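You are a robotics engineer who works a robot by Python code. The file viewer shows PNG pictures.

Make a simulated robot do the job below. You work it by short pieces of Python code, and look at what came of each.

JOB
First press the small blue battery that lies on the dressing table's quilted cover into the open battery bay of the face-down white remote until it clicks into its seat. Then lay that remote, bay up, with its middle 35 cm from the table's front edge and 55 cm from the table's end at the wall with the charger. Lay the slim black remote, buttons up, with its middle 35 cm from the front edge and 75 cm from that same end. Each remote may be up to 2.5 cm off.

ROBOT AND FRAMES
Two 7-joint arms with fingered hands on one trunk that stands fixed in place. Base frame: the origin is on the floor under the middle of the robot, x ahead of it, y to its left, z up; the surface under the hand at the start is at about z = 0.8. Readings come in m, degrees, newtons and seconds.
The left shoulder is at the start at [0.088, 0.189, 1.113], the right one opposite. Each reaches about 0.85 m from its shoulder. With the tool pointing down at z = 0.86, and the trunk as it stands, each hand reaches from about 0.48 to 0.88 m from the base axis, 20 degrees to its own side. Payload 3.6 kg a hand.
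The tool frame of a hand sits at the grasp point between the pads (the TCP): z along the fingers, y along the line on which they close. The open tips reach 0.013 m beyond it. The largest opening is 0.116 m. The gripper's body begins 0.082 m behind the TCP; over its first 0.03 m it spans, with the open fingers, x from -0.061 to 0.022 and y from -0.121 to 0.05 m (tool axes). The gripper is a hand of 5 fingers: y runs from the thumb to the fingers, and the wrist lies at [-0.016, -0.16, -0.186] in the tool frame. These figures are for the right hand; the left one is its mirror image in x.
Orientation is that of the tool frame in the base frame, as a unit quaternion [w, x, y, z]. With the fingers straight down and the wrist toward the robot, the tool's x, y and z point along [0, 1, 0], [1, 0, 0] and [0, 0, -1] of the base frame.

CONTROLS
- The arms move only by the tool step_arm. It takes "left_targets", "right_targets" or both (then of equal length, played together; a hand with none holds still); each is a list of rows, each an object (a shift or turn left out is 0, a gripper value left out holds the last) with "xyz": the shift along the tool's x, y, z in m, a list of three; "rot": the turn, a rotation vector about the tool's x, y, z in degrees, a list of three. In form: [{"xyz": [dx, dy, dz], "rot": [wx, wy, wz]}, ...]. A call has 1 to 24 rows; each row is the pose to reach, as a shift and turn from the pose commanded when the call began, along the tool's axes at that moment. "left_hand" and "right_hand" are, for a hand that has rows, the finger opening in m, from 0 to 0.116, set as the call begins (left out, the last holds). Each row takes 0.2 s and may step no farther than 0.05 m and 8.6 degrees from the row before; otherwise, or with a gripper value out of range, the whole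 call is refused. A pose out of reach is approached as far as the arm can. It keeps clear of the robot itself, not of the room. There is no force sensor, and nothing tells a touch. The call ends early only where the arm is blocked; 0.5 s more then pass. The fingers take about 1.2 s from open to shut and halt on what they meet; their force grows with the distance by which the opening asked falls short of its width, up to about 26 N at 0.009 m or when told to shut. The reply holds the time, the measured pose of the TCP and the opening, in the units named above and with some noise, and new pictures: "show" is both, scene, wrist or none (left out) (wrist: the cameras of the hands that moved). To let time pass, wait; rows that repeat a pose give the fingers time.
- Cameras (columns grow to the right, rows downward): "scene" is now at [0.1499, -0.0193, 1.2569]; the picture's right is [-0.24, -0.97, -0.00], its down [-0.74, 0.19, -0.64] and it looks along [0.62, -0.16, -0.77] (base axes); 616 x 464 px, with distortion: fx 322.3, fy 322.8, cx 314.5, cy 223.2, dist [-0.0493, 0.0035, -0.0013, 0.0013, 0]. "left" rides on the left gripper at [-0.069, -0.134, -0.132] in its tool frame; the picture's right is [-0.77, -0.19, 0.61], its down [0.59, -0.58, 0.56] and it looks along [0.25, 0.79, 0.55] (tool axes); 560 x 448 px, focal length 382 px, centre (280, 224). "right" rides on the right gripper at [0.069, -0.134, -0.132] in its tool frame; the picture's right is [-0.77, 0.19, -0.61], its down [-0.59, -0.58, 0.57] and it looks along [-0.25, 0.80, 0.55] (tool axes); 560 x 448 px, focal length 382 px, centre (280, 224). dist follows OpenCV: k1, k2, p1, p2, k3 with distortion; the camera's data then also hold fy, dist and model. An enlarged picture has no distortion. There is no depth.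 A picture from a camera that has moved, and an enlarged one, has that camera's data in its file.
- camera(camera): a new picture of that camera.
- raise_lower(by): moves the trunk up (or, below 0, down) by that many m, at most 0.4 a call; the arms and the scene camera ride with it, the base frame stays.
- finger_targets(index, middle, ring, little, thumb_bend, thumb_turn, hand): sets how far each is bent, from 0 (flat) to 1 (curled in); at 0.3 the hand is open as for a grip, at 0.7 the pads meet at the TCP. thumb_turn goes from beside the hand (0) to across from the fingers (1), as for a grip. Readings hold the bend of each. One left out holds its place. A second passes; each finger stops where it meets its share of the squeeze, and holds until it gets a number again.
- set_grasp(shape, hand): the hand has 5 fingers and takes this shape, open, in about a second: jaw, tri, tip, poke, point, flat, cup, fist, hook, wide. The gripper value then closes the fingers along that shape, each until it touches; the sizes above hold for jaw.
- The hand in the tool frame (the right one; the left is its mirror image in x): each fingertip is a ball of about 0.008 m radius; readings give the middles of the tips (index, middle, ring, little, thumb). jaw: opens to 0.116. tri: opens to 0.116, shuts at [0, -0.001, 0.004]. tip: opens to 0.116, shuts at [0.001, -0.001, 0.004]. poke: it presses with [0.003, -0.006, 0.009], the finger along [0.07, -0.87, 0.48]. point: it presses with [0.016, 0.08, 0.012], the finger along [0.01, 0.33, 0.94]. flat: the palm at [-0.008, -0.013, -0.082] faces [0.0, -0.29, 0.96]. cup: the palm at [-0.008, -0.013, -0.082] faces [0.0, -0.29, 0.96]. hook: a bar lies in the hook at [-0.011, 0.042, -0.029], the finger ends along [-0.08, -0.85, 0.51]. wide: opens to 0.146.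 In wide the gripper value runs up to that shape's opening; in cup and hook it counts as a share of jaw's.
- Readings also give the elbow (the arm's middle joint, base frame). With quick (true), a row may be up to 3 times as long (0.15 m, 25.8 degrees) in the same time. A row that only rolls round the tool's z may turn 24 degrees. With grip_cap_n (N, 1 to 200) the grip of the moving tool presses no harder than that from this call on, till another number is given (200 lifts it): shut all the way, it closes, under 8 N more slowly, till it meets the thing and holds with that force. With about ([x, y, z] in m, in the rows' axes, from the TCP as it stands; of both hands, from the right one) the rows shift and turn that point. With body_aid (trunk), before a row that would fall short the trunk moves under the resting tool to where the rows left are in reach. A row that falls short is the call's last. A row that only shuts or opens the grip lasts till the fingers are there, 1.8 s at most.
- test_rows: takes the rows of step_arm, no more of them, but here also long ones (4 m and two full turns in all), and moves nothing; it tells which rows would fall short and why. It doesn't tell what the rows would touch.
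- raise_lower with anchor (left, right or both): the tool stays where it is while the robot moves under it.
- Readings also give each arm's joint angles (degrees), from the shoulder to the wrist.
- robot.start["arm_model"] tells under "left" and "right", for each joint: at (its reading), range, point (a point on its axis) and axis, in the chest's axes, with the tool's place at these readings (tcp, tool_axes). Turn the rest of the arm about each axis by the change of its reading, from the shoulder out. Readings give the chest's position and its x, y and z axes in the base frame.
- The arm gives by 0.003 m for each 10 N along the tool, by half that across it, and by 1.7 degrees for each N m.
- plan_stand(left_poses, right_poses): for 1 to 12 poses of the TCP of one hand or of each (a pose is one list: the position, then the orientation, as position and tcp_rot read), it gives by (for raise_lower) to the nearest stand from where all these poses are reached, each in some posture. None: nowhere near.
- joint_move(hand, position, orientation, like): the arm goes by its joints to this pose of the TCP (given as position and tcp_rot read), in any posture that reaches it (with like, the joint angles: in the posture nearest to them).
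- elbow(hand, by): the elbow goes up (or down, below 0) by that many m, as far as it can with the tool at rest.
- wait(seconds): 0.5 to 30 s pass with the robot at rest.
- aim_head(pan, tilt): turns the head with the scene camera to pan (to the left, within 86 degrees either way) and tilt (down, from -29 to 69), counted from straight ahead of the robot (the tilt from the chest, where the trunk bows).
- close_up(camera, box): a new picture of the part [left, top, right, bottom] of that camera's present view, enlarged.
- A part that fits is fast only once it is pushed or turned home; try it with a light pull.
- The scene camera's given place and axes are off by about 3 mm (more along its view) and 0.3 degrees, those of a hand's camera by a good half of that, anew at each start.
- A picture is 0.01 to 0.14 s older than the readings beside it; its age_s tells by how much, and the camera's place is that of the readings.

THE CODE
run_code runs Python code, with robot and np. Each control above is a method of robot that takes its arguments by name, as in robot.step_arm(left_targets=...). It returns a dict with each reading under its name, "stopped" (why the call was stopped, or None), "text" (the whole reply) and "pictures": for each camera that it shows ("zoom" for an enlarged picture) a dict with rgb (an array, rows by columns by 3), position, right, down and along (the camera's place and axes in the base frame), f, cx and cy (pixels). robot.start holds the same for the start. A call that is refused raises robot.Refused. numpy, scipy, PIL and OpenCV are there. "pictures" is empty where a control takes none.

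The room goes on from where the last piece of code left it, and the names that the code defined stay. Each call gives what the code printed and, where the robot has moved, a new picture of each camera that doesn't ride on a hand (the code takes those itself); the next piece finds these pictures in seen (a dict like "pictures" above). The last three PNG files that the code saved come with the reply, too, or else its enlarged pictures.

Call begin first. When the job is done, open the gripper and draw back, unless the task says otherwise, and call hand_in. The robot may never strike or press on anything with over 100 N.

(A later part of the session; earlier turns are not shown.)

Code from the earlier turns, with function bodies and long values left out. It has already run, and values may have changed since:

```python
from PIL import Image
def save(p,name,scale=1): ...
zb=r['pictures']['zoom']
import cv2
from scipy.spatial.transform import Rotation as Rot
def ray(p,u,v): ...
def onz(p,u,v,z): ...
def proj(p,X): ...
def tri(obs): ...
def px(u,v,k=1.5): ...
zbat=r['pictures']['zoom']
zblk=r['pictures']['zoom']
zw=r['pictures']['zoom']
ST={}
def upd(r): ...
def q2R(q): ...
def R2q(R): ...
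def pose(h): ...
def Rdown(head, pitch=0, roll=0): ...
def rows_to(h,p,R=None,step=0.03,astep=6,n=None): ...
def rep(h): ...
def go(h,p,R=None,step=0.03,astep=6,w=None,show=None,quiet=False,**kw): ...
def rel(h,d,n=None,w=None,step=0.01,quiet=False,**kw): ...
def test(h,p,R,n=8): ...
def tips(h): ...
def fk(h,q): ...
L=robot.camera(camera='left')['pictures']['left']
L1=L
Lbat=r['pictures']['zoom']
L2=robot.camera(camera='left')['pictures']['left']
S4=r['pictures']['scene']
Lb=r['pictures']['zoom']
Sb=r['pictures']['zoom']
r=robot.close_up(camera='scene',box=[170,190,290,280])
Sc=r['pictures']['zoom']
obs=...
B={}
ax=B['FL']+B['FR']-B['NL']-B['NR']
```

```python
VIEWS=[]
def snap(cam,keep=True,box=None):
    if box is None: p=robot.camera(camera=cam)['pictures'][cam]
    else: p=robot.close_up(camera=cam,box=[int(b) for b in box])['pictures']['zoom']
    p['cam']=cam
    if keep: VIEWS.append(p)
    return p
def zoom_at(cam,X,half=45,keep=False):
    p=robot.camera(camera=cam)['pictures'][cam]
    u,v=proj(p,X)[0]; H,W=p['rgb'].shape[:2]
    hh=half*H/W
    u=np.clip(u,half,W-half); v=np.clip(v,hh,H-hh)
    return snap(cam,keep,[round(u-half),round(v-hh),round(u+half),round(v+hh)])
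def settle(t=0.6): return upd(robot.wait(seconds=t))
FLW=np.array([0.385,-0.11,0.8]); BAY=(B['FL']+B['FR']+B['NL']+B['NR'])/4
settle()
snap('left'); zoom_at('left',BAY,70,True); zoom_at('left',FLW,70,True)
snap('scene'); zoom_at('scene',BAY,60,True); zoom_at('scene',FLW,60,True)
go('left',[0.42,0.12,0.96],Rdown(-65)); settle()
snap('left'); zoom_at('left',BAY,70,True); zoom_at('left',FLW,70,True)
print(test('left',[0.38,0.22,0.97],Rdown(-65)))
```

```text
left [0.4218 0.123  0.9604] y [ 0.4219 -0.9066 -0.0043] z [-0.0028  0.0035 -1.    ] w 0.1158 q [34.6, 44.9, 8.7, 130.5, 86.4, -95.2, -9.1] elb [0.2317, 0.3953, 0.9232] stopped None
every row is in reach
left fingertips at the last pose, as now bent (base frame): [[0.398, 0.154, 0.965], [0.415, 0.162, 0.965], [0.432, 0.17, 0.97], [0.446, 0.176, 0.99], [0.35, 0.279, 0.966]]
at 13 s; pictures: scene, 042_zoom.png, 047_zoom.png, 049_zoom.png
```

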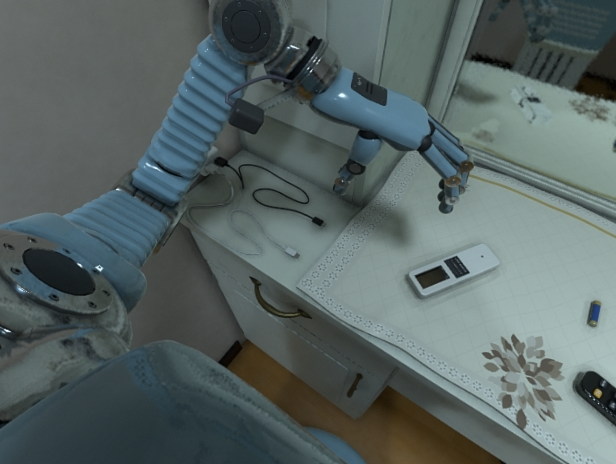

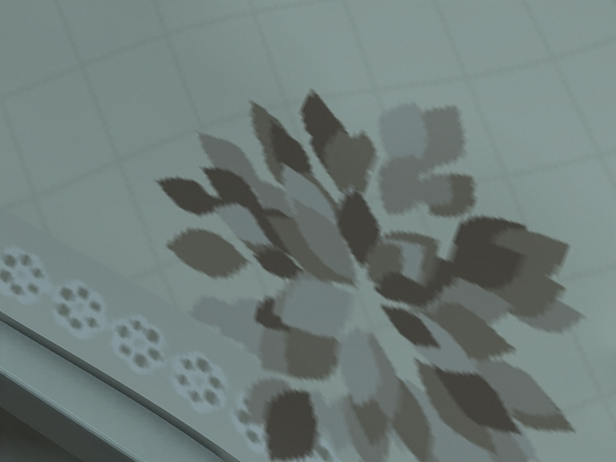

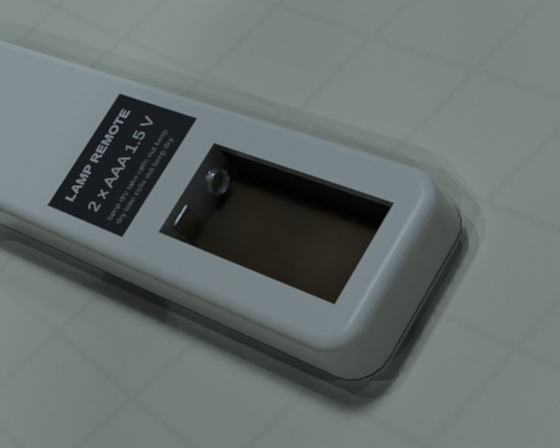

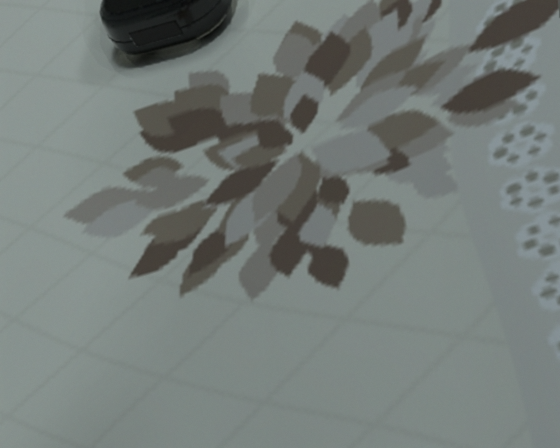

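```python
def onx(p,u,v,x):
    o,d=ray(p,u,v); return o+d*(x-o[0])/d[0]
for z in (0.795,0.805):
    e=[onz(Sc,*px(u,v),z) for u,v in[(330,370),(816,692)]]; print(e)
    print([onx(Sc,*px(u,v),e[0][0]) for u,v in[(215,420),(268,520)]])
upd(robot.set_grasp(shape='tip',hand='right')); print(ST['right_fingertips'],ST['right_width'])
go('right',[0.50,-0.33,1.0],Rdown(30))
go('right',[0.50,-0.27,0.97],Rdown(65)); settle()
p=snap('right'); save(p,'a.png',1.5)
```

```text
[array([0.3003, 0.3776, 0.795 ]), array([0.3004, 0.2332, 0.795 ])]
[array([0.3003, 0.4506, 0.7129]), array([0.3003, 0.4495, 0.6635])]
[array([0.2967, 0.3703, 0.805 ]), array([0.2968, 0.2291, 0.805 ])]
[array([0.2967, 0.4417, 0.7247]), array([0.2967, 0.4406, 0.6763])]
[[-0.0006, 0.0663, 0.0039], [-0.0091, -0.0188, -0.0397], [-0.0264, -0.0251, -0.0452], [-0.0367, -0.0278, -0.0505], [0.0005, -0.0673, 0.0044]] 0.1066
right [ 0.501  -0.3317  0.9987] y [ 0.866   0.5    -0.0032] z [ 0.0005 -0.0072 -1.    ] w 0.1158 q [0.4, 91.8, 22.6, 110.8, 103.6, -54.8, -9.6] elb [0.0994, -0.5048, 1.1192] stopped None
right [ 0.4988 -0.2677  0.97  ] y [0.4198 0.9076 0.0074] z [-0.0002  0.0082 -1.    ] w 0.1158 q [32.9, 80.4, -5.9, 98.6, 118.5, -72.4, -45.3] elb [0.1773, -0.4879, 1.0727] stopped None
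at 17 s; pictures: scene, a.png
```

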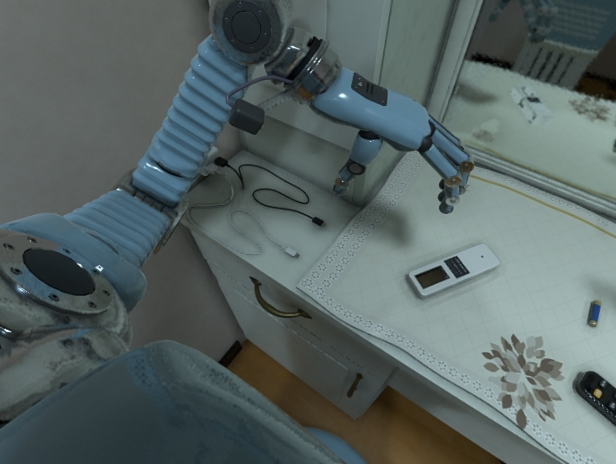

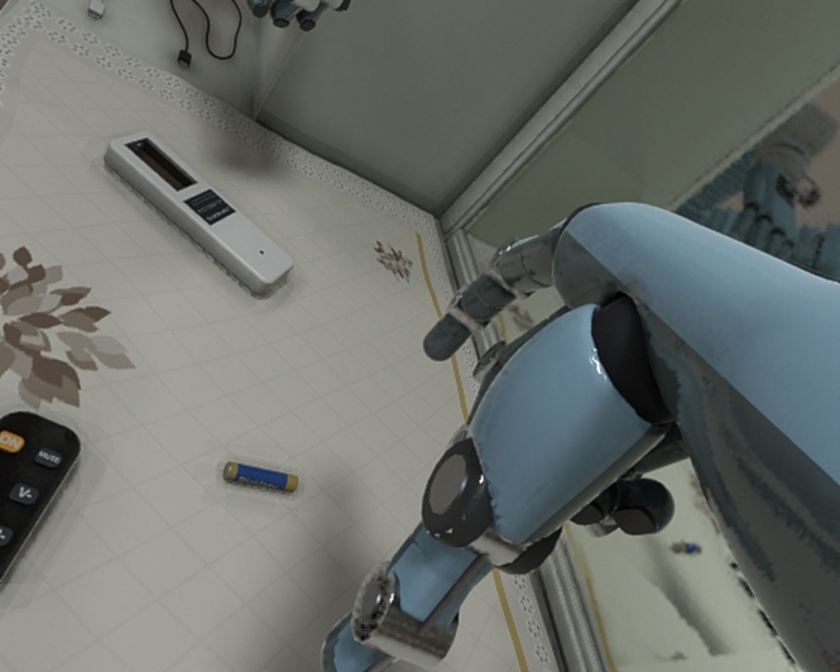

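```python
BAT=np.array([0.524,-0.198,0.805])
zoom_at('right',BAY,70,True); zoom_at('right',FLW,70,True); Rbat1=zoom_at('right',BAT,45)
go('left',[0.42,0.12,1.0],Rdown(-50))
upd(robot.elbow(hand='left',by=-0.03)); rep('left')
go('left',[0.41,0.17,1.02],Rdown(-50)); settle()
p=snap('left'); save(p,'a.png',1.5)
save(Rbat1,'b.png',1.5)
```

```text
left [0.4193 0.1186 0.998 ] y [ 0.6412 -0.7674  0.0038] z [ 0.0014 -0.0038 -1.    ] w 0.1158 q [39.9, 49.2, 9.2, 138.9, 81.2, -96.4, 13.4] elb [0.2484, 0.4083, 0.9541] stopped None
left [0.4203 0.1185 0.9996] y [ 0.6397 -0.7686  0.005 ] z [ 0.0002 -0.0063 -1.    ] w 0.1158 q [41.8, 39.9, 12.9, 138.8, 78.2, -106.3, 11.4] elb [0.2664, 0.3684, 0.926] stopped None
left [0.4098 0.1677 1.0205] y [ 0.6426 -0.7662  0.0007] z [ 0.0019  0.0007 -1.    ] w 0.1158 q [36.0, 53.7, 20.6, 135.8, 90.8, -98.8, 8.1] elb [0.2257, 0.4312, 0.9643] stopped None
at 21 s; pictures: scene, a.png, b.png
```

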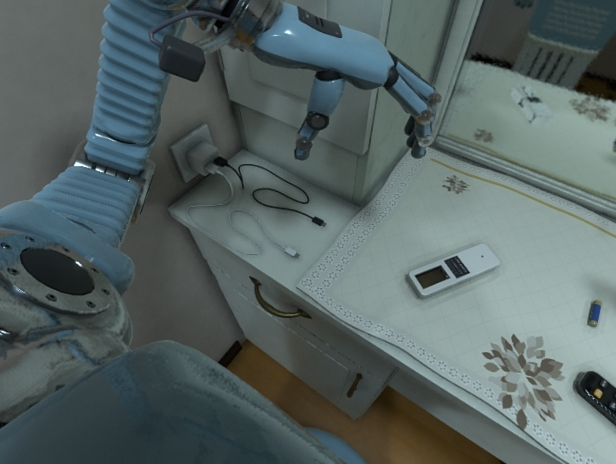

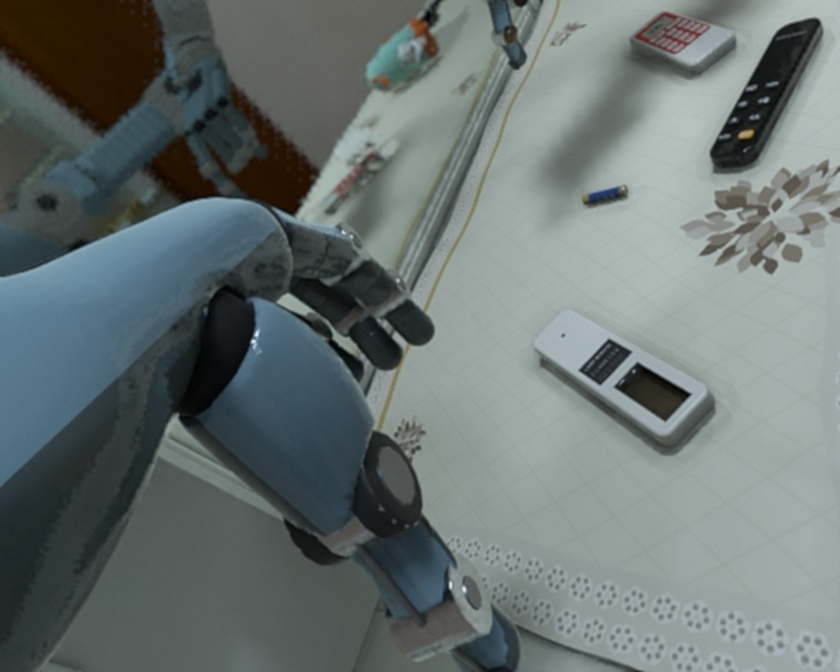

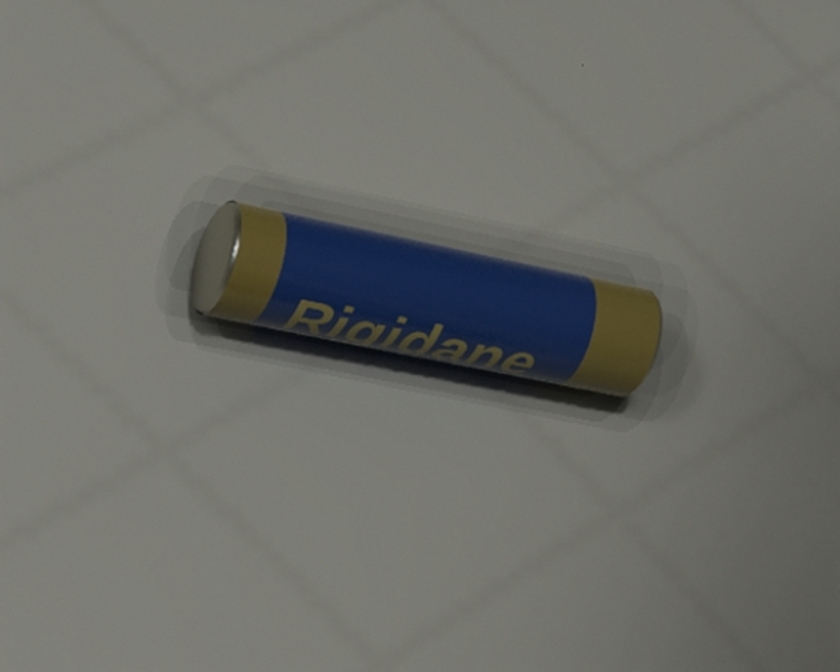

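```python
Scorner=snap('scene',False,[150,130,290,235]); save(Scorner,'a.png',1.5)
S5=snap('scene')
upd(robot.elbow(hand='left',by=-0.04)); rep('left'); settle()
snap('left'); zoom_at('left',BAY,60,True); zoom_at('left',FLW,60,True)
Lbat2=zoom_at('left',BAT,45)
save(Lbat2,'b.png',1.5)
```

```text
left [0.4099 0.1678 1.0203] y [ 0.6446 -0.7645  0.0044] z [ 0.0033 -0.0031 -1.    ] w 0.1158 q [42.1, 39.8, 25.3, 136.3, 85.7, -114.6, 7.6] elb [0.2639, 0.3711, 0.9304] stopped None
at 22 s; pictures: scene, a.png, b.png
```

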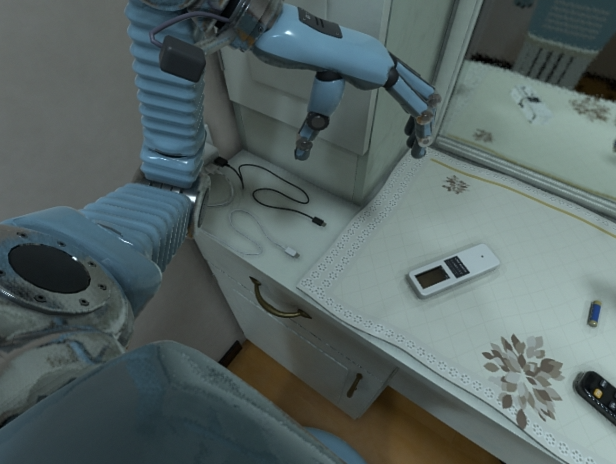

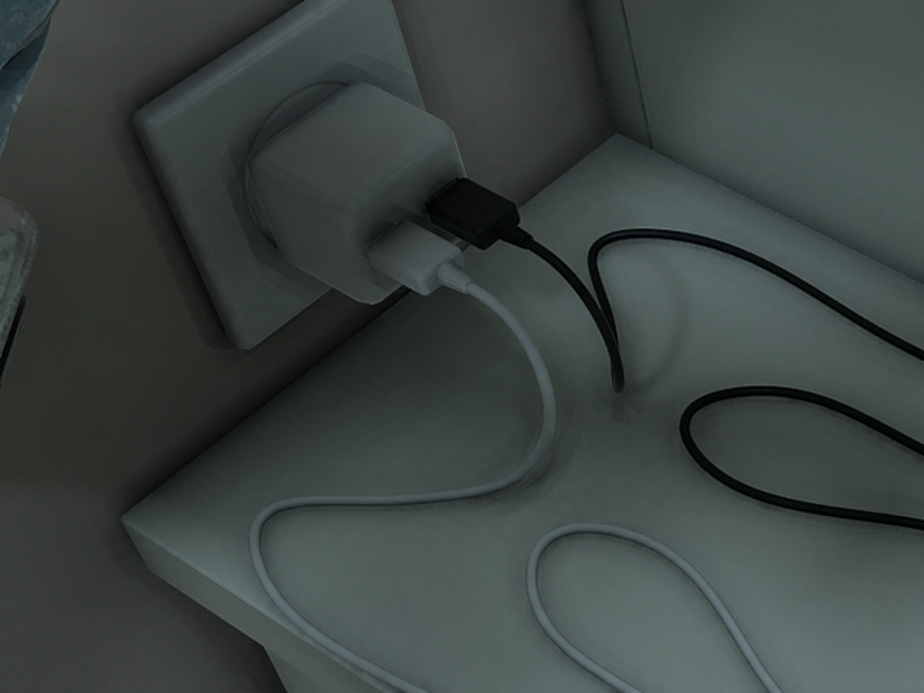

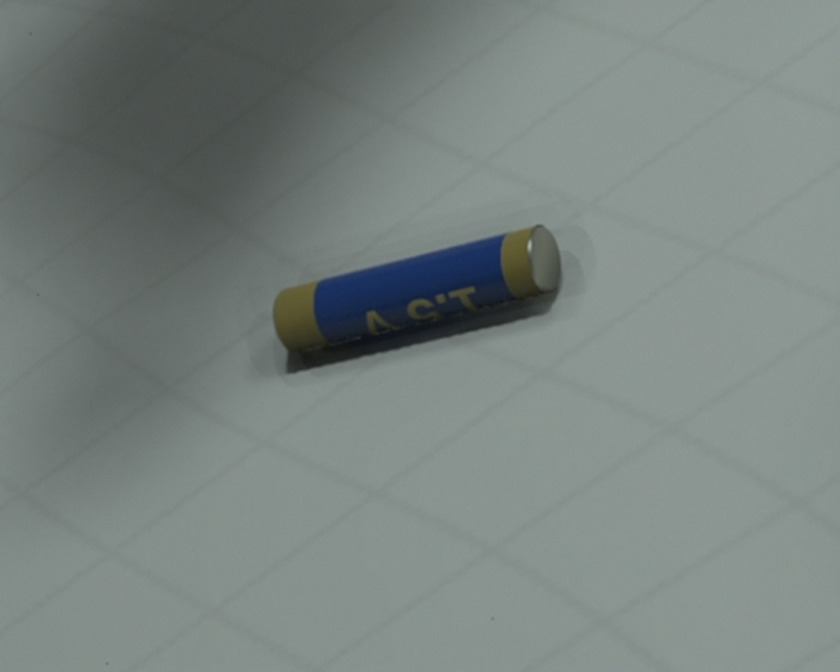

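```python
for z in (0.795,0.80,0.805): print(onz(Scorner,*px(122,519),z),onz(Scorner,*px(617,133),z))
upd(robot.aim_head(pan=-5,tilt=55)); settle()
snap('scene'); zoom_at('scene',BAY,60,True); zoom_at('scene',FLW,60,True)
go('right',[0.42,-0.17,0.93],Rdown(80),w=0.05); settle()
p=snap('right'); save(p,'a.png',1.5); zoom_at('right',BAY,70,True); zoom_at('right',FLW,110,True)
go('right',[0.42,-0.06,0.90],Rdown(57)); settle()
p=snap('right'); save(p,'b.png',1.5); Rb=zoom_at('right',BAY,70,True); save(Rb,'c.png',1.5)
print(ST['right_fingertips'])
```

```text
[0.2992 0.4975 0.795 ] [0.5101 0.4991 0.795 ]
[0.2974 0.4926 0.8   ] [0.506  0.4941 0.8   ]
[0.2956 0.4876 0.805 ] [0.502  0.4891 0.805 ]
right [ 0.4208 -0.1724  0.9311] y [ 0.1793  0.9838 -0.0034] z [ 0.0056 -0.0045 -1.    ] w 0.0534 q [29.0, 77.6, -8.5, 118.4, 116.1, -67.5, -43.1] elb [0.1711, -0.4862, 1.0523] stopped None
right [ 0.4207 -0.0578  0.9011] y [ 0.5429  0.8398 -0.0038] z [-0.0011 -0.0038 -1.    ] w 0.0512 q [42.2, 68.3, -29.4, 138.8, 69.5, -57.8, 15.8] elb [0.2269, -0.4529, 1.0224] stopped None
[[0.0003, 0.0319, 0.0043], [-0.0095, -0.0199, -0.041], [-0.0248, -0.0275, -0.0508], [-0.037, -0.0291, -0.0606], [0.0006, -0.0346, 0.0048]]
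at 28 s; pictures: scene, a.png, b.png, c.png
```

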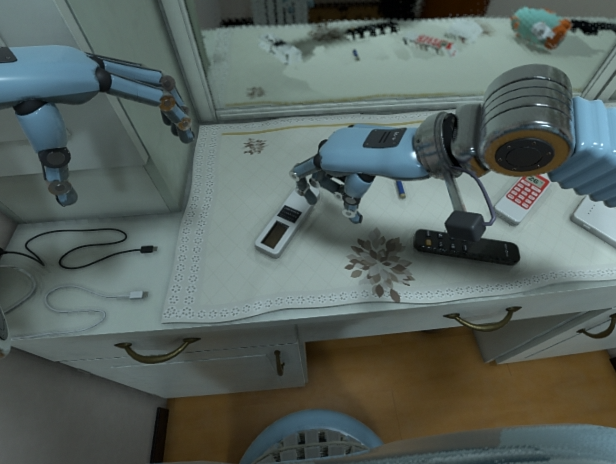

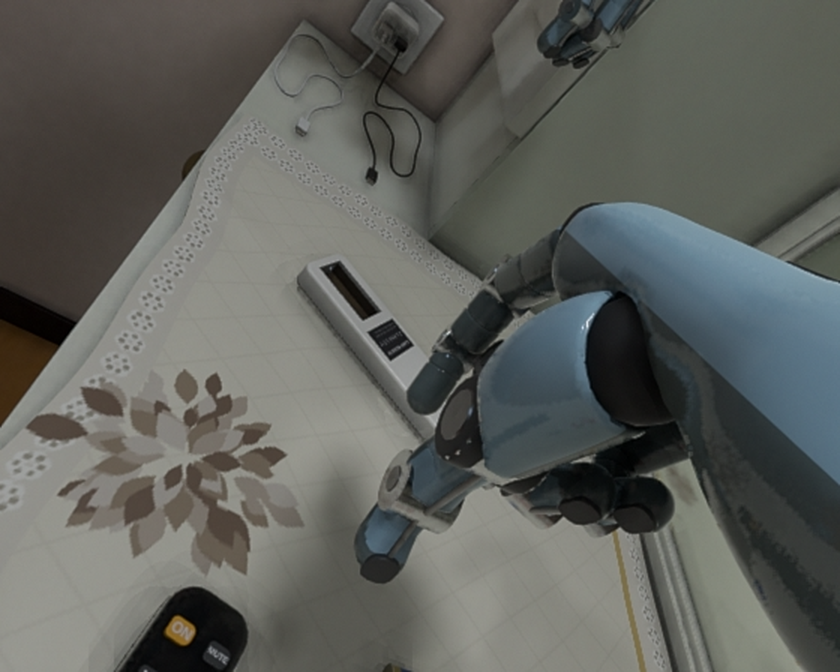

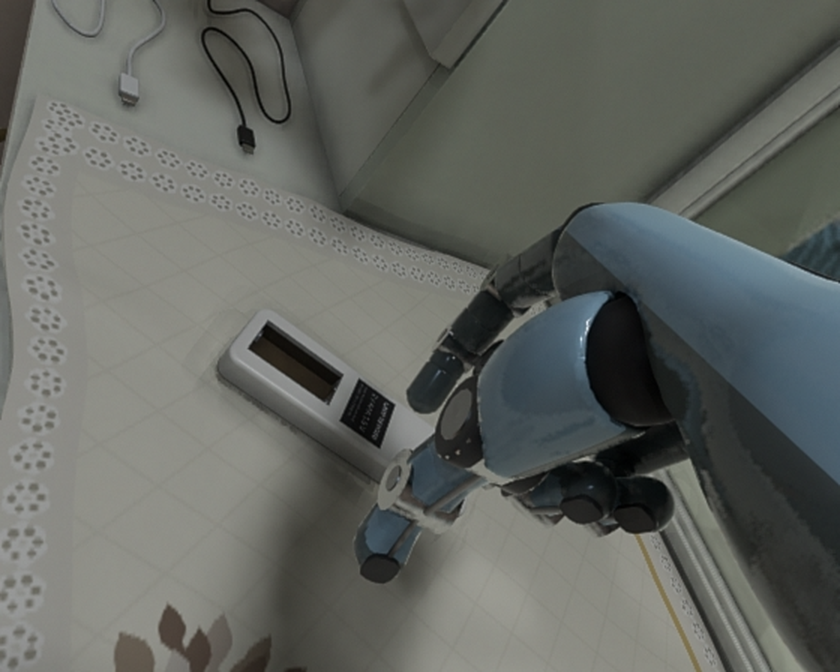

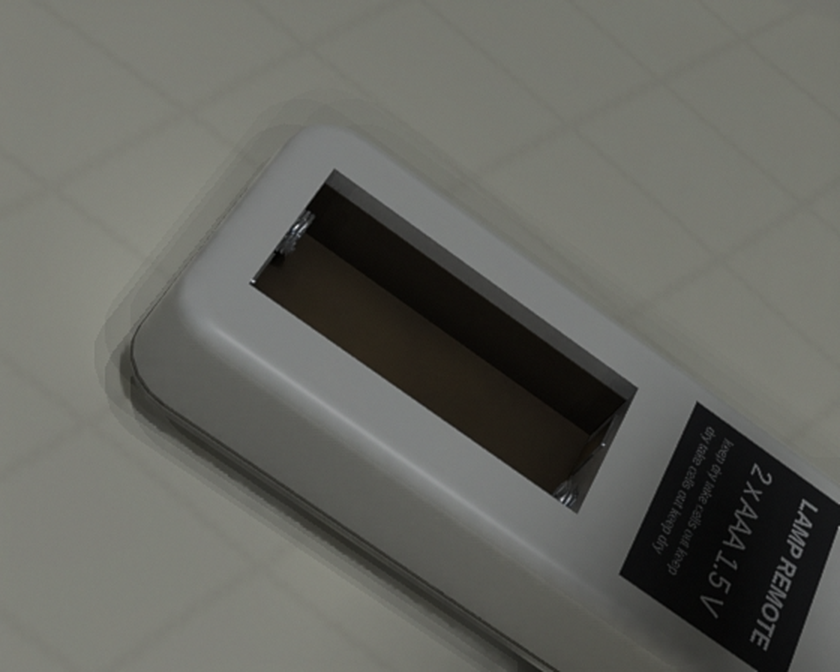

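```python
from scipy.optimize import least_squares
def warp(p,c,z,half,res):
    n=int(2*half/res); g=(np.arange(n)-n/2)*res
    X=np.stack([c[0]-g[:,None]+0*g[None,:],c[1]-g[None,:]+0*g[:,None],np.full((n,n),z)],-1).reshape(-1,3)
    uv=proj(p,X).reshape(n,n,2).astype(np.float32)
    im=cv2.remap(p['rgb'],uv[...,0],uv[...,1],cv2.INTER_CUBIC)
    H,W=p['rgb'].shape[:2]
    ok=(uv[...,0]>1)&(uv[...,0]<W-2)&(uv[...,1]>1)&(uv[...,1]<H-2)
    return im,ok,X.reshape(n,n,3)
Z=[v for v in VIEWS if v['f']>500]
for i,v in enumerate(Z): print(i,v['cam'],v['position'],round(v['f']))
tracks=[]
def match(c,z,half,res,ps,sr,refi=None,mask=None,nf=25):
    W_=[warp(v,c,z,half,res) for v in Z]
    cov=[w[1].mean() for w in W_]
    if refi is None: refi=int(np.argmax([cv*(v['cam']=='scene') for cv,v in zip(cov,Z)]))
    G=[cv2.GaussianBlur(cv2.cvtColor(w[0],cv2.COLOR_RGB2GRAY).astype(np.float32),(0,0),1.0) for w in W_]
    m=cv2.erode(W_[refi][1].astype(np.uint8),np.ones((2*ps+1,)*2,np.uint8))
    b=ps+sr+1; m[:b]=0;m[-b:]=0;m[:,:b]=0;m[:,-b:]=0
    if mask is None: pts=cv2.goodFeaturesToTrack(G[refi],nf,0.05,ps,mask=m,blockSize=11)[:,0].astype(int)
    else: pts=[(int(round((c[1]-X[1])/res+G[0].shape[0]/2)),int(round((c[0]-X[0])/res+G[0].shape[0]/2))) for X in mask]
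    out=[]
    for x,y in pts:
        T=G[refi][y-ps:y+ps+1,x-ps:x+ps+1]; ob=[]
        for j,g in enumerate(G):
            if not W_[j][1][y-ps-8:y+ps+9,x-ps-8:x+ps+9].all(): continue
            s=cv2.matchTemplate(g[y-ps-sr:y+ps+sr+1,x-ps-sr:x+ps+sr+1],T,cv2.TM_CCOEFF_NORMED)
            _,mx,_,(a,bb)=cv2.minMaxLoc(s)
            if mx<0.88 or a in(0,2*sr) or bb in(0,2*sr): continue
            da=0.5*(s[bb,a-1]-s[bb,a+1])/(s[bb,a-1]-2*s[bb,a]+s[bb,a+1]); db=0.5*(s[bb-1,a]-s[bb+1,a])/(s[bb-1,a]-2*s[bb,a]+s[bb+1,a])
            X=W_[j][2][y,x]+np.array([-(bb+db-sr)*res,-(a+da-sr)*res,0])
            ob.append((j,*proj(Z[j],X)[0]))
        if len(ob)>=3: out.append(ob)
    return out
t1=match(FLW,0.803,0.085,0.0003,18,40,nf=20)
t2=match(BAY,0.823,0.06,0.0002,14,40,mask=[B[k_] for k_ in('FL','FR','NR','NL','labR','labL')])
print([len(t) for t in t1],[len(t) for t in t2])
tracks=t1+t2
CAMS=['scene','left','right']
CAL={c:np.zeros(6) for c in CAMS}
def corr(p,x):
    Rm=np.stack([p['right'],p['down'],p['along']],1); q=dict(p)
    q['position']=np.array(p['position'])+Rm@x[:3]
    R2=Rm@Rot.from_rotvec(x[3:]).as_matrix(); q['right'],q['down'],q['along']=R2.T
    return q
def BA(tracks):
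    X0=np.array([tri([(Z[j],u,v) for j,u,v in t])[0] for t in tracks])
    keys={}; vid=[keys.setdefault((v['cam'],)+tuple(np.round(v['position']/0.004)),len(keys)) for v in Z]; nv=len(keys)
    pri=np.r_[[.003,.003,.005],[np.radians(.3)]*3,([.0018]*3+[np.radians(.18)]*3)*2]
    pv=np.tile([.0003]*3+[np.radians(.04)]*3,nv)
    def res(x):
        cz=[corr(v,x[6*CAMS.index(v['cam']):][:6]+x[18+6*vid[i]:][:6]) for i,v in enumerate(Z)]
        X=x[18+6*nv:].reshape(-1,3); r=[]
        for k_,t in enumerate(tracks):
            for j,u,v in t:
                c=cz[j]; d=X[k_]-c['position']; zc=d@c['along']
                r+= [(d@c['right']-(u-c['cx'])/c['f']*zc)/0.0002,(d@c['down']-(v-c['cy'])/c['f']*zc)/0.0002]
        return np.r_[r,x[:18]/pri,x[18:18+6*nv]/pv]
    s=least_squares(res,np.r_[np.zeros(18+6*nv),X0.ravel()],loss='soft_l1',x_scale=0.001,max_nfev=30)
    return s,s.x[18+6*nv:].reshape(-1,3),s.x[18:18+6*nv].reshape(-1,6)
s,X,pv=BA(tracks)
print(np.sqrt(np.mean(s.fun**2)))
for i,c in enumerate(CAMS): CAL[c]=s.x[6*i:6*i+6]; print(c,CAL[c][:3]*1000,np.degrees(CAL[c][3:]))
print(X); print(pv*1000)
```

```text
0 left [0.3424 0.1408 1.0898] 1530
1 left [0.3424 0.1408 1.0898] 1530
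2 scene [0.1364 0.0429 1.2547] 1610
3 scene [0.1364 0.0429 1.2547] 1518
4 left [0.3048 0.215  1.0942] 1530
5 left [0.3048 0.215  1.0942] 1530
6 right [ 0.3809 -0.3604  1.1036] 1530
7 right [ 0.3809 -0.3604  1.1036] 1530
8 left [0.2691 0.2254 1.1537] 1785
9 left [0.2691 0.2254 1.1537] 1785
10 scene [ 0.1469 -0.0065  1.2505] 1644
11 scene [ 0.1469 -0.0065  1.2505] 1641
12 right [ 0.3306 -0.2907  1.0657] 1530
13 right [ 0.3306 -0.2907  1.0657] 973
14 right [ 0.2908 -0.1309  1.0336] 1530
[7, 6, 7, 6, 7, 7, 4, 3, 5, 3, 5, 3, 3] [8, 9, 8, 8, 9, 8]
0.39149476516823584
scene [ 0.5817 -1.6541 -3.4368] [ 0.1372 -0.0326  0.1874]
left [-0.7115 -0.1612  0.4611] [-0.1236  0.1132  0.041 ]
right [-1.7751 -1.8507  1.7006] [ 0.0172 -0.0609 -0.1308]
[[ 0.3828 -0.0826  0.8065]
 [ 0.3723 -0.0732  0.8065]
 [ 0.423  -0.1025  0.8065]
 [ 0.3739 -0.1333  0.8065]
 [ 0.3976 -0.1426  0.8065]
 [ 0.3779 -0.0871  0.8065]
 [ 0.3391 -0.1207  0.8071]
 [ 0.3623 -0.1678  0.8065]
 [ 0.4192 -0.1704  0.8064]
 [ 0.3278 -0.1258  0.8081]
 [ 0.3517 -0.1056  0.8065]
 [ 0.3299 -0.0642  0.808 ]
 [ 0.3301 -0.083   0.8081]
 [ 0.4584  0.0282  0.8271]
 [ 0.4446  0.0077  0.8269]
 [ 0.4041  0.0343  0.8268]
 [ 0.4178  0.0551  0.8271]
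 [ 0.4489 -0.0008  0.8271]
 [ 0.4674  0.0275  0.8274]]
[[-0.6574 -0.2146 -0.0688  0.9043 -0.2079 -0.1019]
 [ 0.1745  0.011  -0.0275 -0.028   0.4112 -0.0732]
 [ 0.5118 -0.1253  0.2024 -0.207  -0.0007 -0.4722]
 [ 0.1544  0.2813  0.062  -0.224   0.3433 -0.312 ]
 [-0.0043  0.9365 -0.0924 -0.5709  0.309   0.8014]
 [-0.1658 -0.0255  0.0172  0.067  -0.4272  0.124 ]
 [-0.5043 -0.1975  0.0405  0.1206 -0.7398  0.18  ]
 [ 0.0891 -0.0787 -0.0683  0.1106  0.1535  0.0193]]
at 28 s; pictures: none, as the robot has not moved
```

```python
def C(p,cam=None): return corr(p,CAL[cam or p['cam']])
for k_,x in zip(('FL','FR','NR','NL','labR','labL'),X[-6:]): B[k_]=x
BAY=(B['FL']+B['FR']+B['NL']+B['NR'])/4
ZT=0.8065
for p,c in((zbat,'scene'),(Lbat,'left'),(zb,'scene'),(zw,'scene'),(zblk,'scene'),(Lb,'left'),(Sb,'scene'),(Sc,'scene')): p['cam']=c
neg,e=tri([(C(zbat),*px(505,496)),(C(Lbat),*px(613,329)),(C(Rbat1),*px(216,258)),(C(Lbat2),*px(545,259))]); print(neg,e)
pos,e=tri([(C(zbat),*px(385,187)),(C(Rbat1),*px(638,343)),(C(Lbat2),*px(290,320))]); print(pos,e)
print(np.linalg.norm(pos-neg),np.degrees(np.arctan2(*(pos-neg)[1::-1])))
def circ(c,a,r=0.00525):
    a=a/np.linalg.norm(a); u=np.cross(a,[0,0,1.]); u/=np.linalg.norm(u); v=np.cross(a,u); t=np.linspace(0,2*np.pi,40)
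    return c+r*(np.cos(t)[:,None]*u+np.sin(t)[:,None]*v)
def overlay(p,lines,name=None,k=1.5):
    im=cv2.resize(p['rgb'],None,fx=k,fy=k,interpolation=cv2.INTER_CUBIC)
    for ln in lines:
        uv=(proj(C(p),ln)+0.5)*k-0.5
        if len(uv)==1: cv2.circle(im,tuple(np.round(uv[0]).astype(int).tolist()),3,(255,0,0),1)
        else: cv2.polylines(im,[np.round(uv*16).astype(np.int32)],False,(255,0,0),1,cv2.LINE_AA,4)
    if name: Image.fromarray(im).save(name)
    return im
ls=[circ(neg,pos-neg),circ(pos,pos-neg)]
overlay(zbat,ls,'a.png'); overlay(Rbat1,ls,'b.png')
for n in ('spring','plate'):
    print(n,tri([(C(p),*px(u,v)) for p,u,v in obs[n]]))
print('floor',tri([(C(Sb),*px(438,274)),(C(zb),*px(416,226)),(C(Rb),*px(587,432))]))
print('near spring',onz(C(Rb),*px(298,233),0.820))
```

```text
[ 0.4982 -0.1965  0.8135] [0.0006, 0.0008, 0.0001, 0.0007]
[ 0.5412 -0.198   0.8133] [0.0005, 0.0001, 0.0004]
0.04295481808930652 -2.015588920857701
spring (array([0.4471, 0.0139, 0.8186]), [0.0004, 0.0003, 0.0005])
plate (array([0.4546, 0.0233, 0.8193]), [0.0005, 0.0003, 0.0004])
floor (array([0.4575, 0.0285, 0.8154]), [0.0003, 0.0005, 0.0002])
near spring [0.4152 0.0492 0.82  ]
at 28 s; pictures: a.png, b.png
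```

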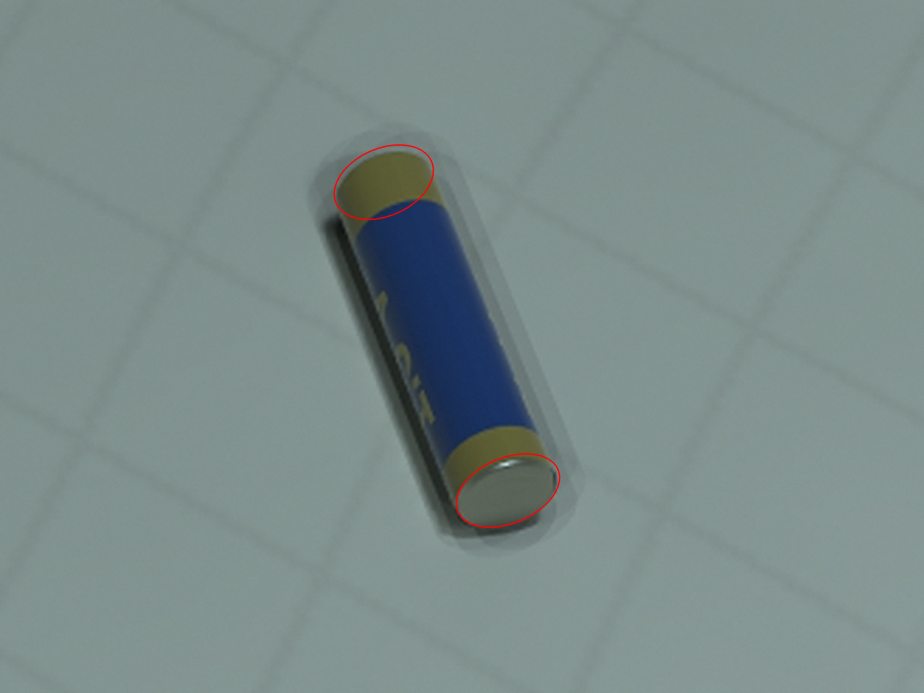

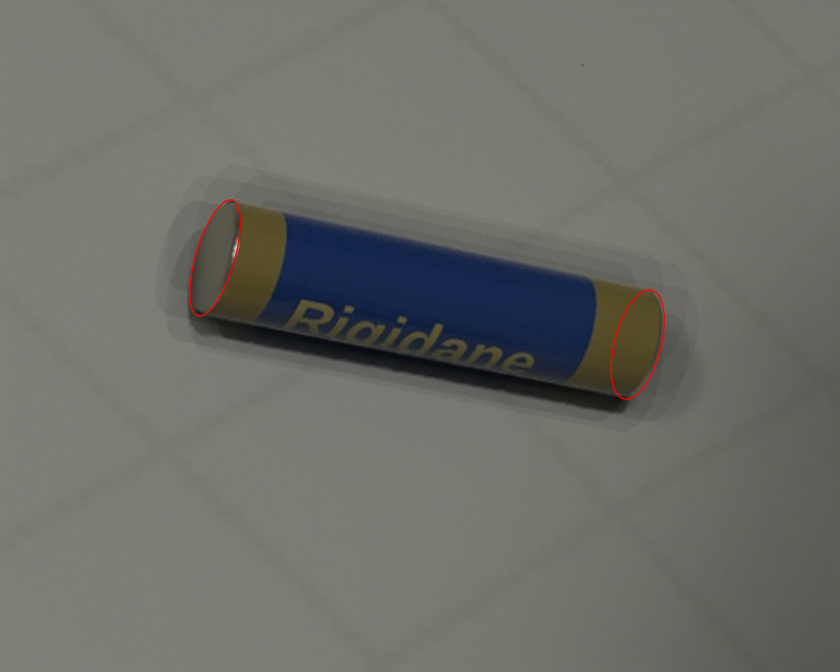

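```python
BAT=(neg+pos)/2+np.array([0.0005,0,0])
RG=Rdown(88)
go('right',[BAT[0],BAT[1],0.88],RG)
for w in (0.035,0.025,0.018,0.010,0.0):
    rel('right',[0,0,0],n=3,w=w,quiet=True); print(w,ST['right_width'],ST['right_fingertips'][0],ST['right_fingertips'][4],ST['right_bend'])
    if w==0.010:
        settle(); P=pose('right')[0]
        save(zoom_at('scene',P,40),'a.png',1.5); save(zoom_at('right',P,90),'b.png',1.5); save(zoom_at('left',P,50),'c.png',1.5)
rel('right',[0,0,0],n=3,w=0.03)
```

```text
right [ 0.5175 -0.1954  0.8782] y [0.036  0.9993 0.0099] z [-0.0038  0.0101 -0.9999] w 0.0512 q [47.7, 64.0, -26.2, 86.3, 115.6, -79.8, -66.0] elb [0.2537, -0.438, 1.0184] stopped None
0.035 0.0338 [-0.0001, 0.0248, 0.005] [0.0009, -0.0255, 0.0037] [0.58, 0.92, 0.95, 0.96, 0.59, 1.0]
0.025 0.0247 [0.0001, 0.0188, 0.0051] [0.0007, -0.0217, 0.0046] [0.61, 0.92, 0.95, 0.96, 0.6, 1.0]
0.018 0.0164 [0.0004, 0.0171, 0.0054] [-0.0001, -0.018, 0.0033] [0.63, 0.93, 0.95, 0.96, 0.65, 1.0]
0.01 0.0101 [0.0001, 0.0135, 0.005] [0.0011, -0.0153, 0.0035] [0.66, 0.92, 0.95, 0.96, 0.66, 1.0]
0.0 0.0 [0.0022, 0.0022, 0.0029] [0.001, -0.0082, 0.0027] [0.72, 0.93, 0.99, 1.0, 0.69, 1.0]
right [ 0.5178 -0.1955  0.8781] y [0.038  0.9993 0.002 ] z [-0.002  0.002 -1.   ] w 0.0316 q [47.8, 64.1, -26.2, 86.6, 115.2, -79.6, -65.6] elb [0.2537, -0.438, 1.0184] stopped None
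at 39 s; pictures: scene, a.png, b.png, c.png
```

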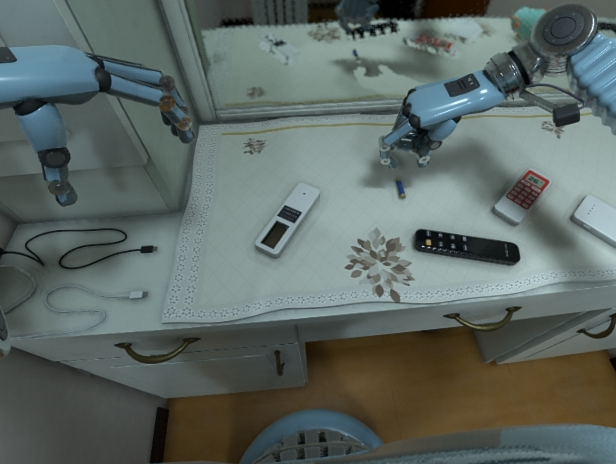

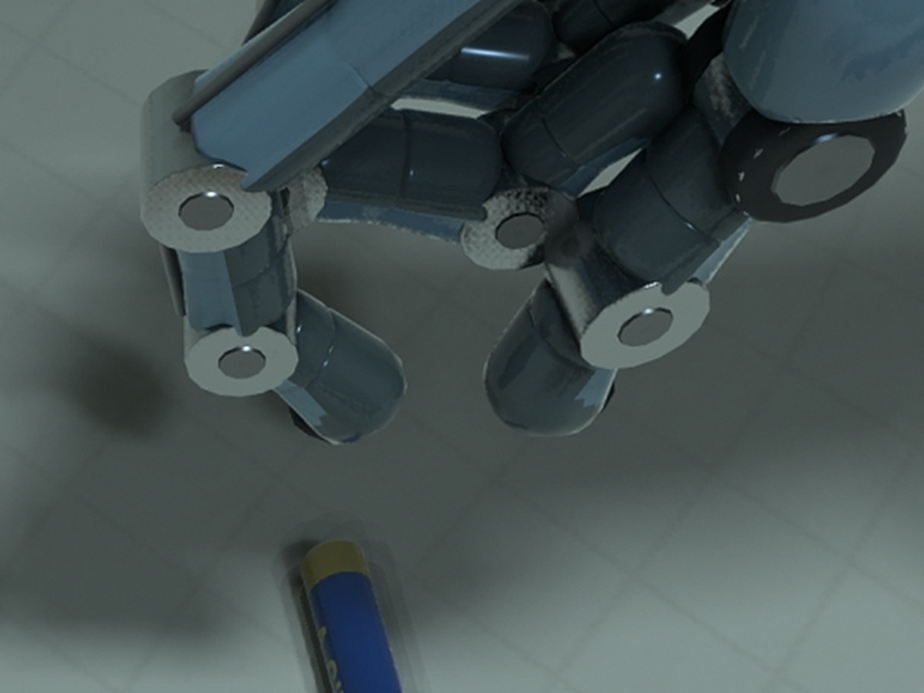

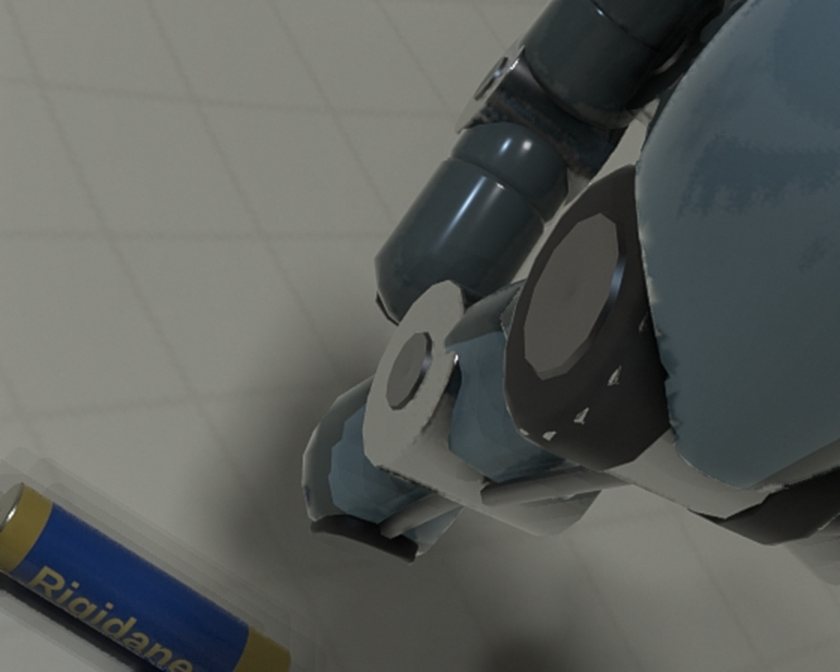

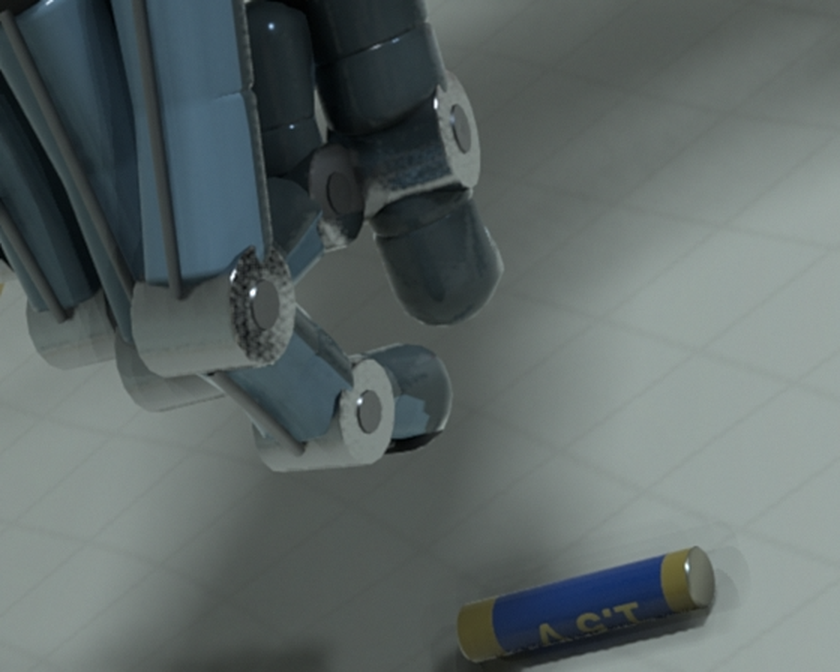

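```python
upd(robot.set_grasp(shape='tri',hand='right'))
for w in (0.035,0.02,0.010):
    rel('right',[0,0,0],n=6,w=w,quiet=True); print(w,ST['right_width'],ST['right_fingertips'],ST['right_bend'])
settle(); P=pose('right')[0]
save(zoom_at('scene',P,40),'a.png',1.5); save(zoom_at('right',P,90),'b.png',1.5); save(zoom_at('left',P,50),'c.png',1.5)
rel('right',[0,0,0],n=3,w=0.03)
def servo(h,p,R,tol=0.0006,it=4,**kw):
    for i in range(it):
        p0,R0=pose(h)
        if np.linalg.norm(p0-p)<tol and Rot.from_matrix(R0.T@R).magnitude()<np.radians(0.35): break
        rows=rows_to(h,p,R,step=0.01,astep=3); rows=rows+[rows[-1]]*2
        if len(rows)>24: go(h,p,R,quiet=True); continue
        r=upd(robot.step_arm(**{h+'_targets':rows},**kw))
        if r['stopped']: print('STOPPED',r['stopped']); break
    rep(h)
```

```text
0.035 0.0346 [[0.0096, 0.0252, 0.0043], [-0.0099, 0.0251, 0.0048], [-0.0256, -0.0259, -0.051], [-0.0358, -0.0296, -0.0602], [0.0, -0.0261, 0.0046]] [0.58, 0.58, 0.95, 0.96, 0.58, 1.0]
0.02 0.0161 [[0.0088, 0.0165, 0.0053], [-0.0099, 0.0181, 0.005], [-0.0252, -0.0258, -0.0504], [-0.0366, -0.0292, -0.0603], [-0.0008, -0.0192, 0.0037]] [0.63, 0.63, 0.95, 0.96, 0.65, 1.0]
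0.01 0.0113 [[0.0092, 0.0129, 0.0049], [-0.0104, 0.0125, 0.0039], [-0.0248, -0.0263, -0.0527], [-0.0366, -0.0292, -0.0603], [0.0, -0.0145, 0.0035]] [0.67, 0.66, 0.95, 0.96, 0.66, 1.0]
right [ 0.5178 -0.1955  0.8781] y [0.038  0.9993 0.004 ] z [ 0.0001  0.004  -1.    ] w 0.0297 q [47.8, 64.1, -26.2, 86.6, 115.2, -79.6, -65.6] elb [0.2537, -0.438, 1.0184] stopped None
at 49 s; pictures: scene, a.png, b.png, c.png
```

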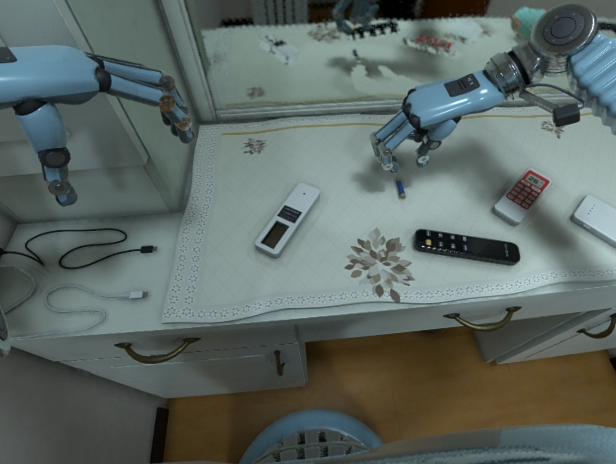

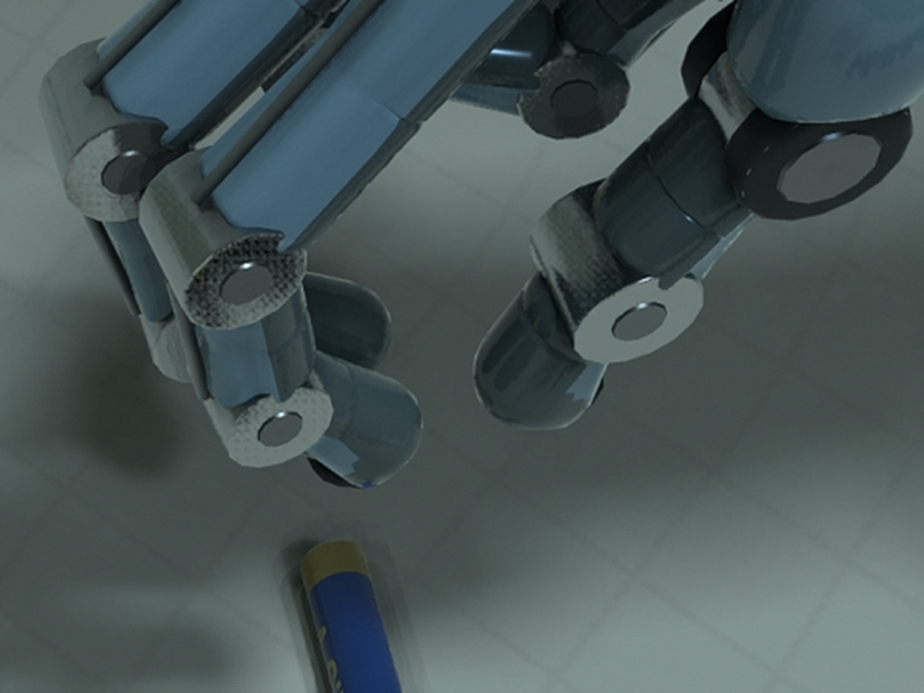

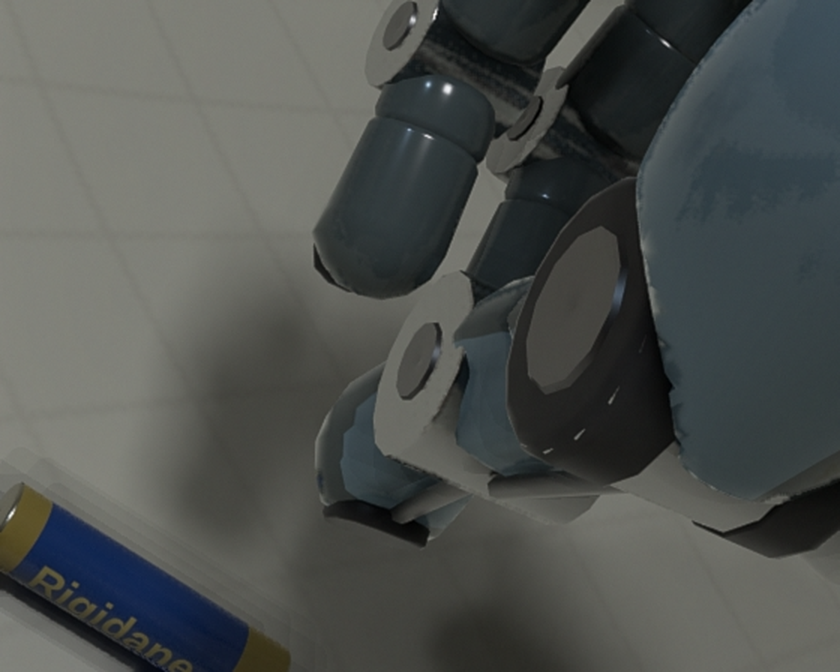

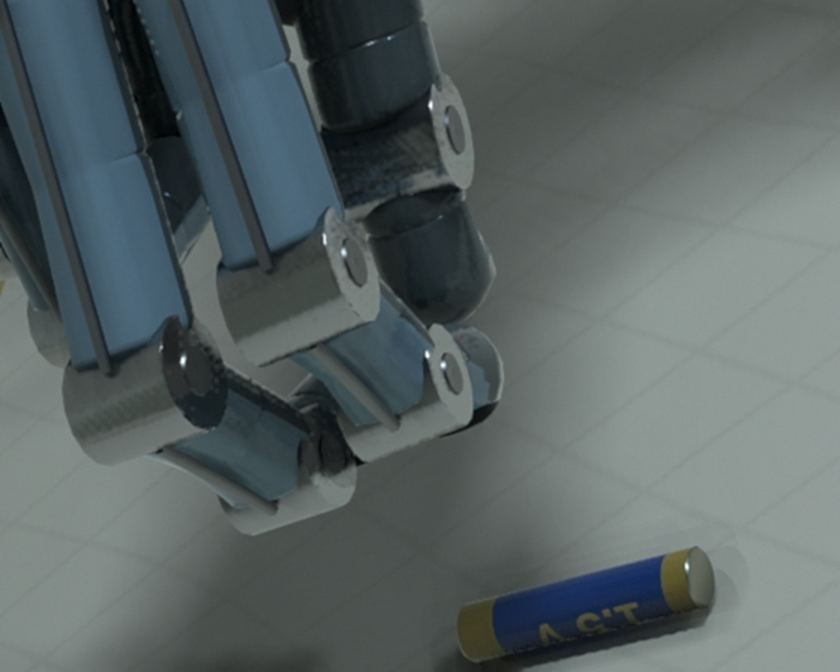

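```python
rel('right',[0,0,0],n=3,w=0.024,quiet=True)
G=np.array([BAT[0],BAT[1]+0.0003,0.84])
servo('right',G,RG)
G[2]=0.825; servo('right',G,RG)
for i in range(4):
    rel('right',[0,0,-0.001],n=2,quiet=True); t=tips('right'); print(pose('right')[0],t[[0,1,4]].round(4).tolist(),ST['right_width'])
settle(); P=pose('right')[0]
save(zoom_at('scene',BAT,40),'a.png',1.5); save(zoom_at('right',BAT,90),'b.png',1.5); save(zoom_at('left',BAT,50),'c.png',1.5)
```

```text
right [ 0.5218 -0.1989  0.8392] y [0.04   0.9992 0.004 ] z [-0.0019  0.004  -1.    ] w 0.0243 q [45.5, 61.3, -27.2, 83.5, 113.0, -78.4, -69.8] elb [0.2527, -0.4333, 1.0055] stopped None
right [ 0.5204 -0.1975  0.8246] y [0.028  0.9996 0.0021] z [ 0.006   0.0019 -1.    ] w 0.0243 q [44.3, 60.4, -27.5, 83.1, 112.1, -77.6, -71.7] elb [0.25, -0.4324, 0.9977] stopped None
[ 0.5213 -0.1976  0.8228] [[0.5127, -0.178, 0.8188], [0.5324, -0.1786, 0.8191], [0.5206, -0.219, 0.8188]] 0.0243
[ 0.5193 -0.1956  0.8226] [[0.5107, -0.176, 0.8186], [0.5304, -0.1766, 0.8189], [0.5186, -0.217, 0.8186]] 0.0243
[ 0.5203 -0.1968  0.8205] [[0.5117, -0.1772, 0.8165], [0.5314, -0.1778, 0.8168], [0.5196, -0.2182, 0.8165]] 0.0243
[ 0.5212 -0.1957  0.8196] [[0.5126, -0.1761, 0.8156], [0.5323, -0.1767, 0.8159], [0.5205, -0.2171, 0.8156]] 0.0243
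at 59 s; pictures: scene, a.png, b.png, c.png
```

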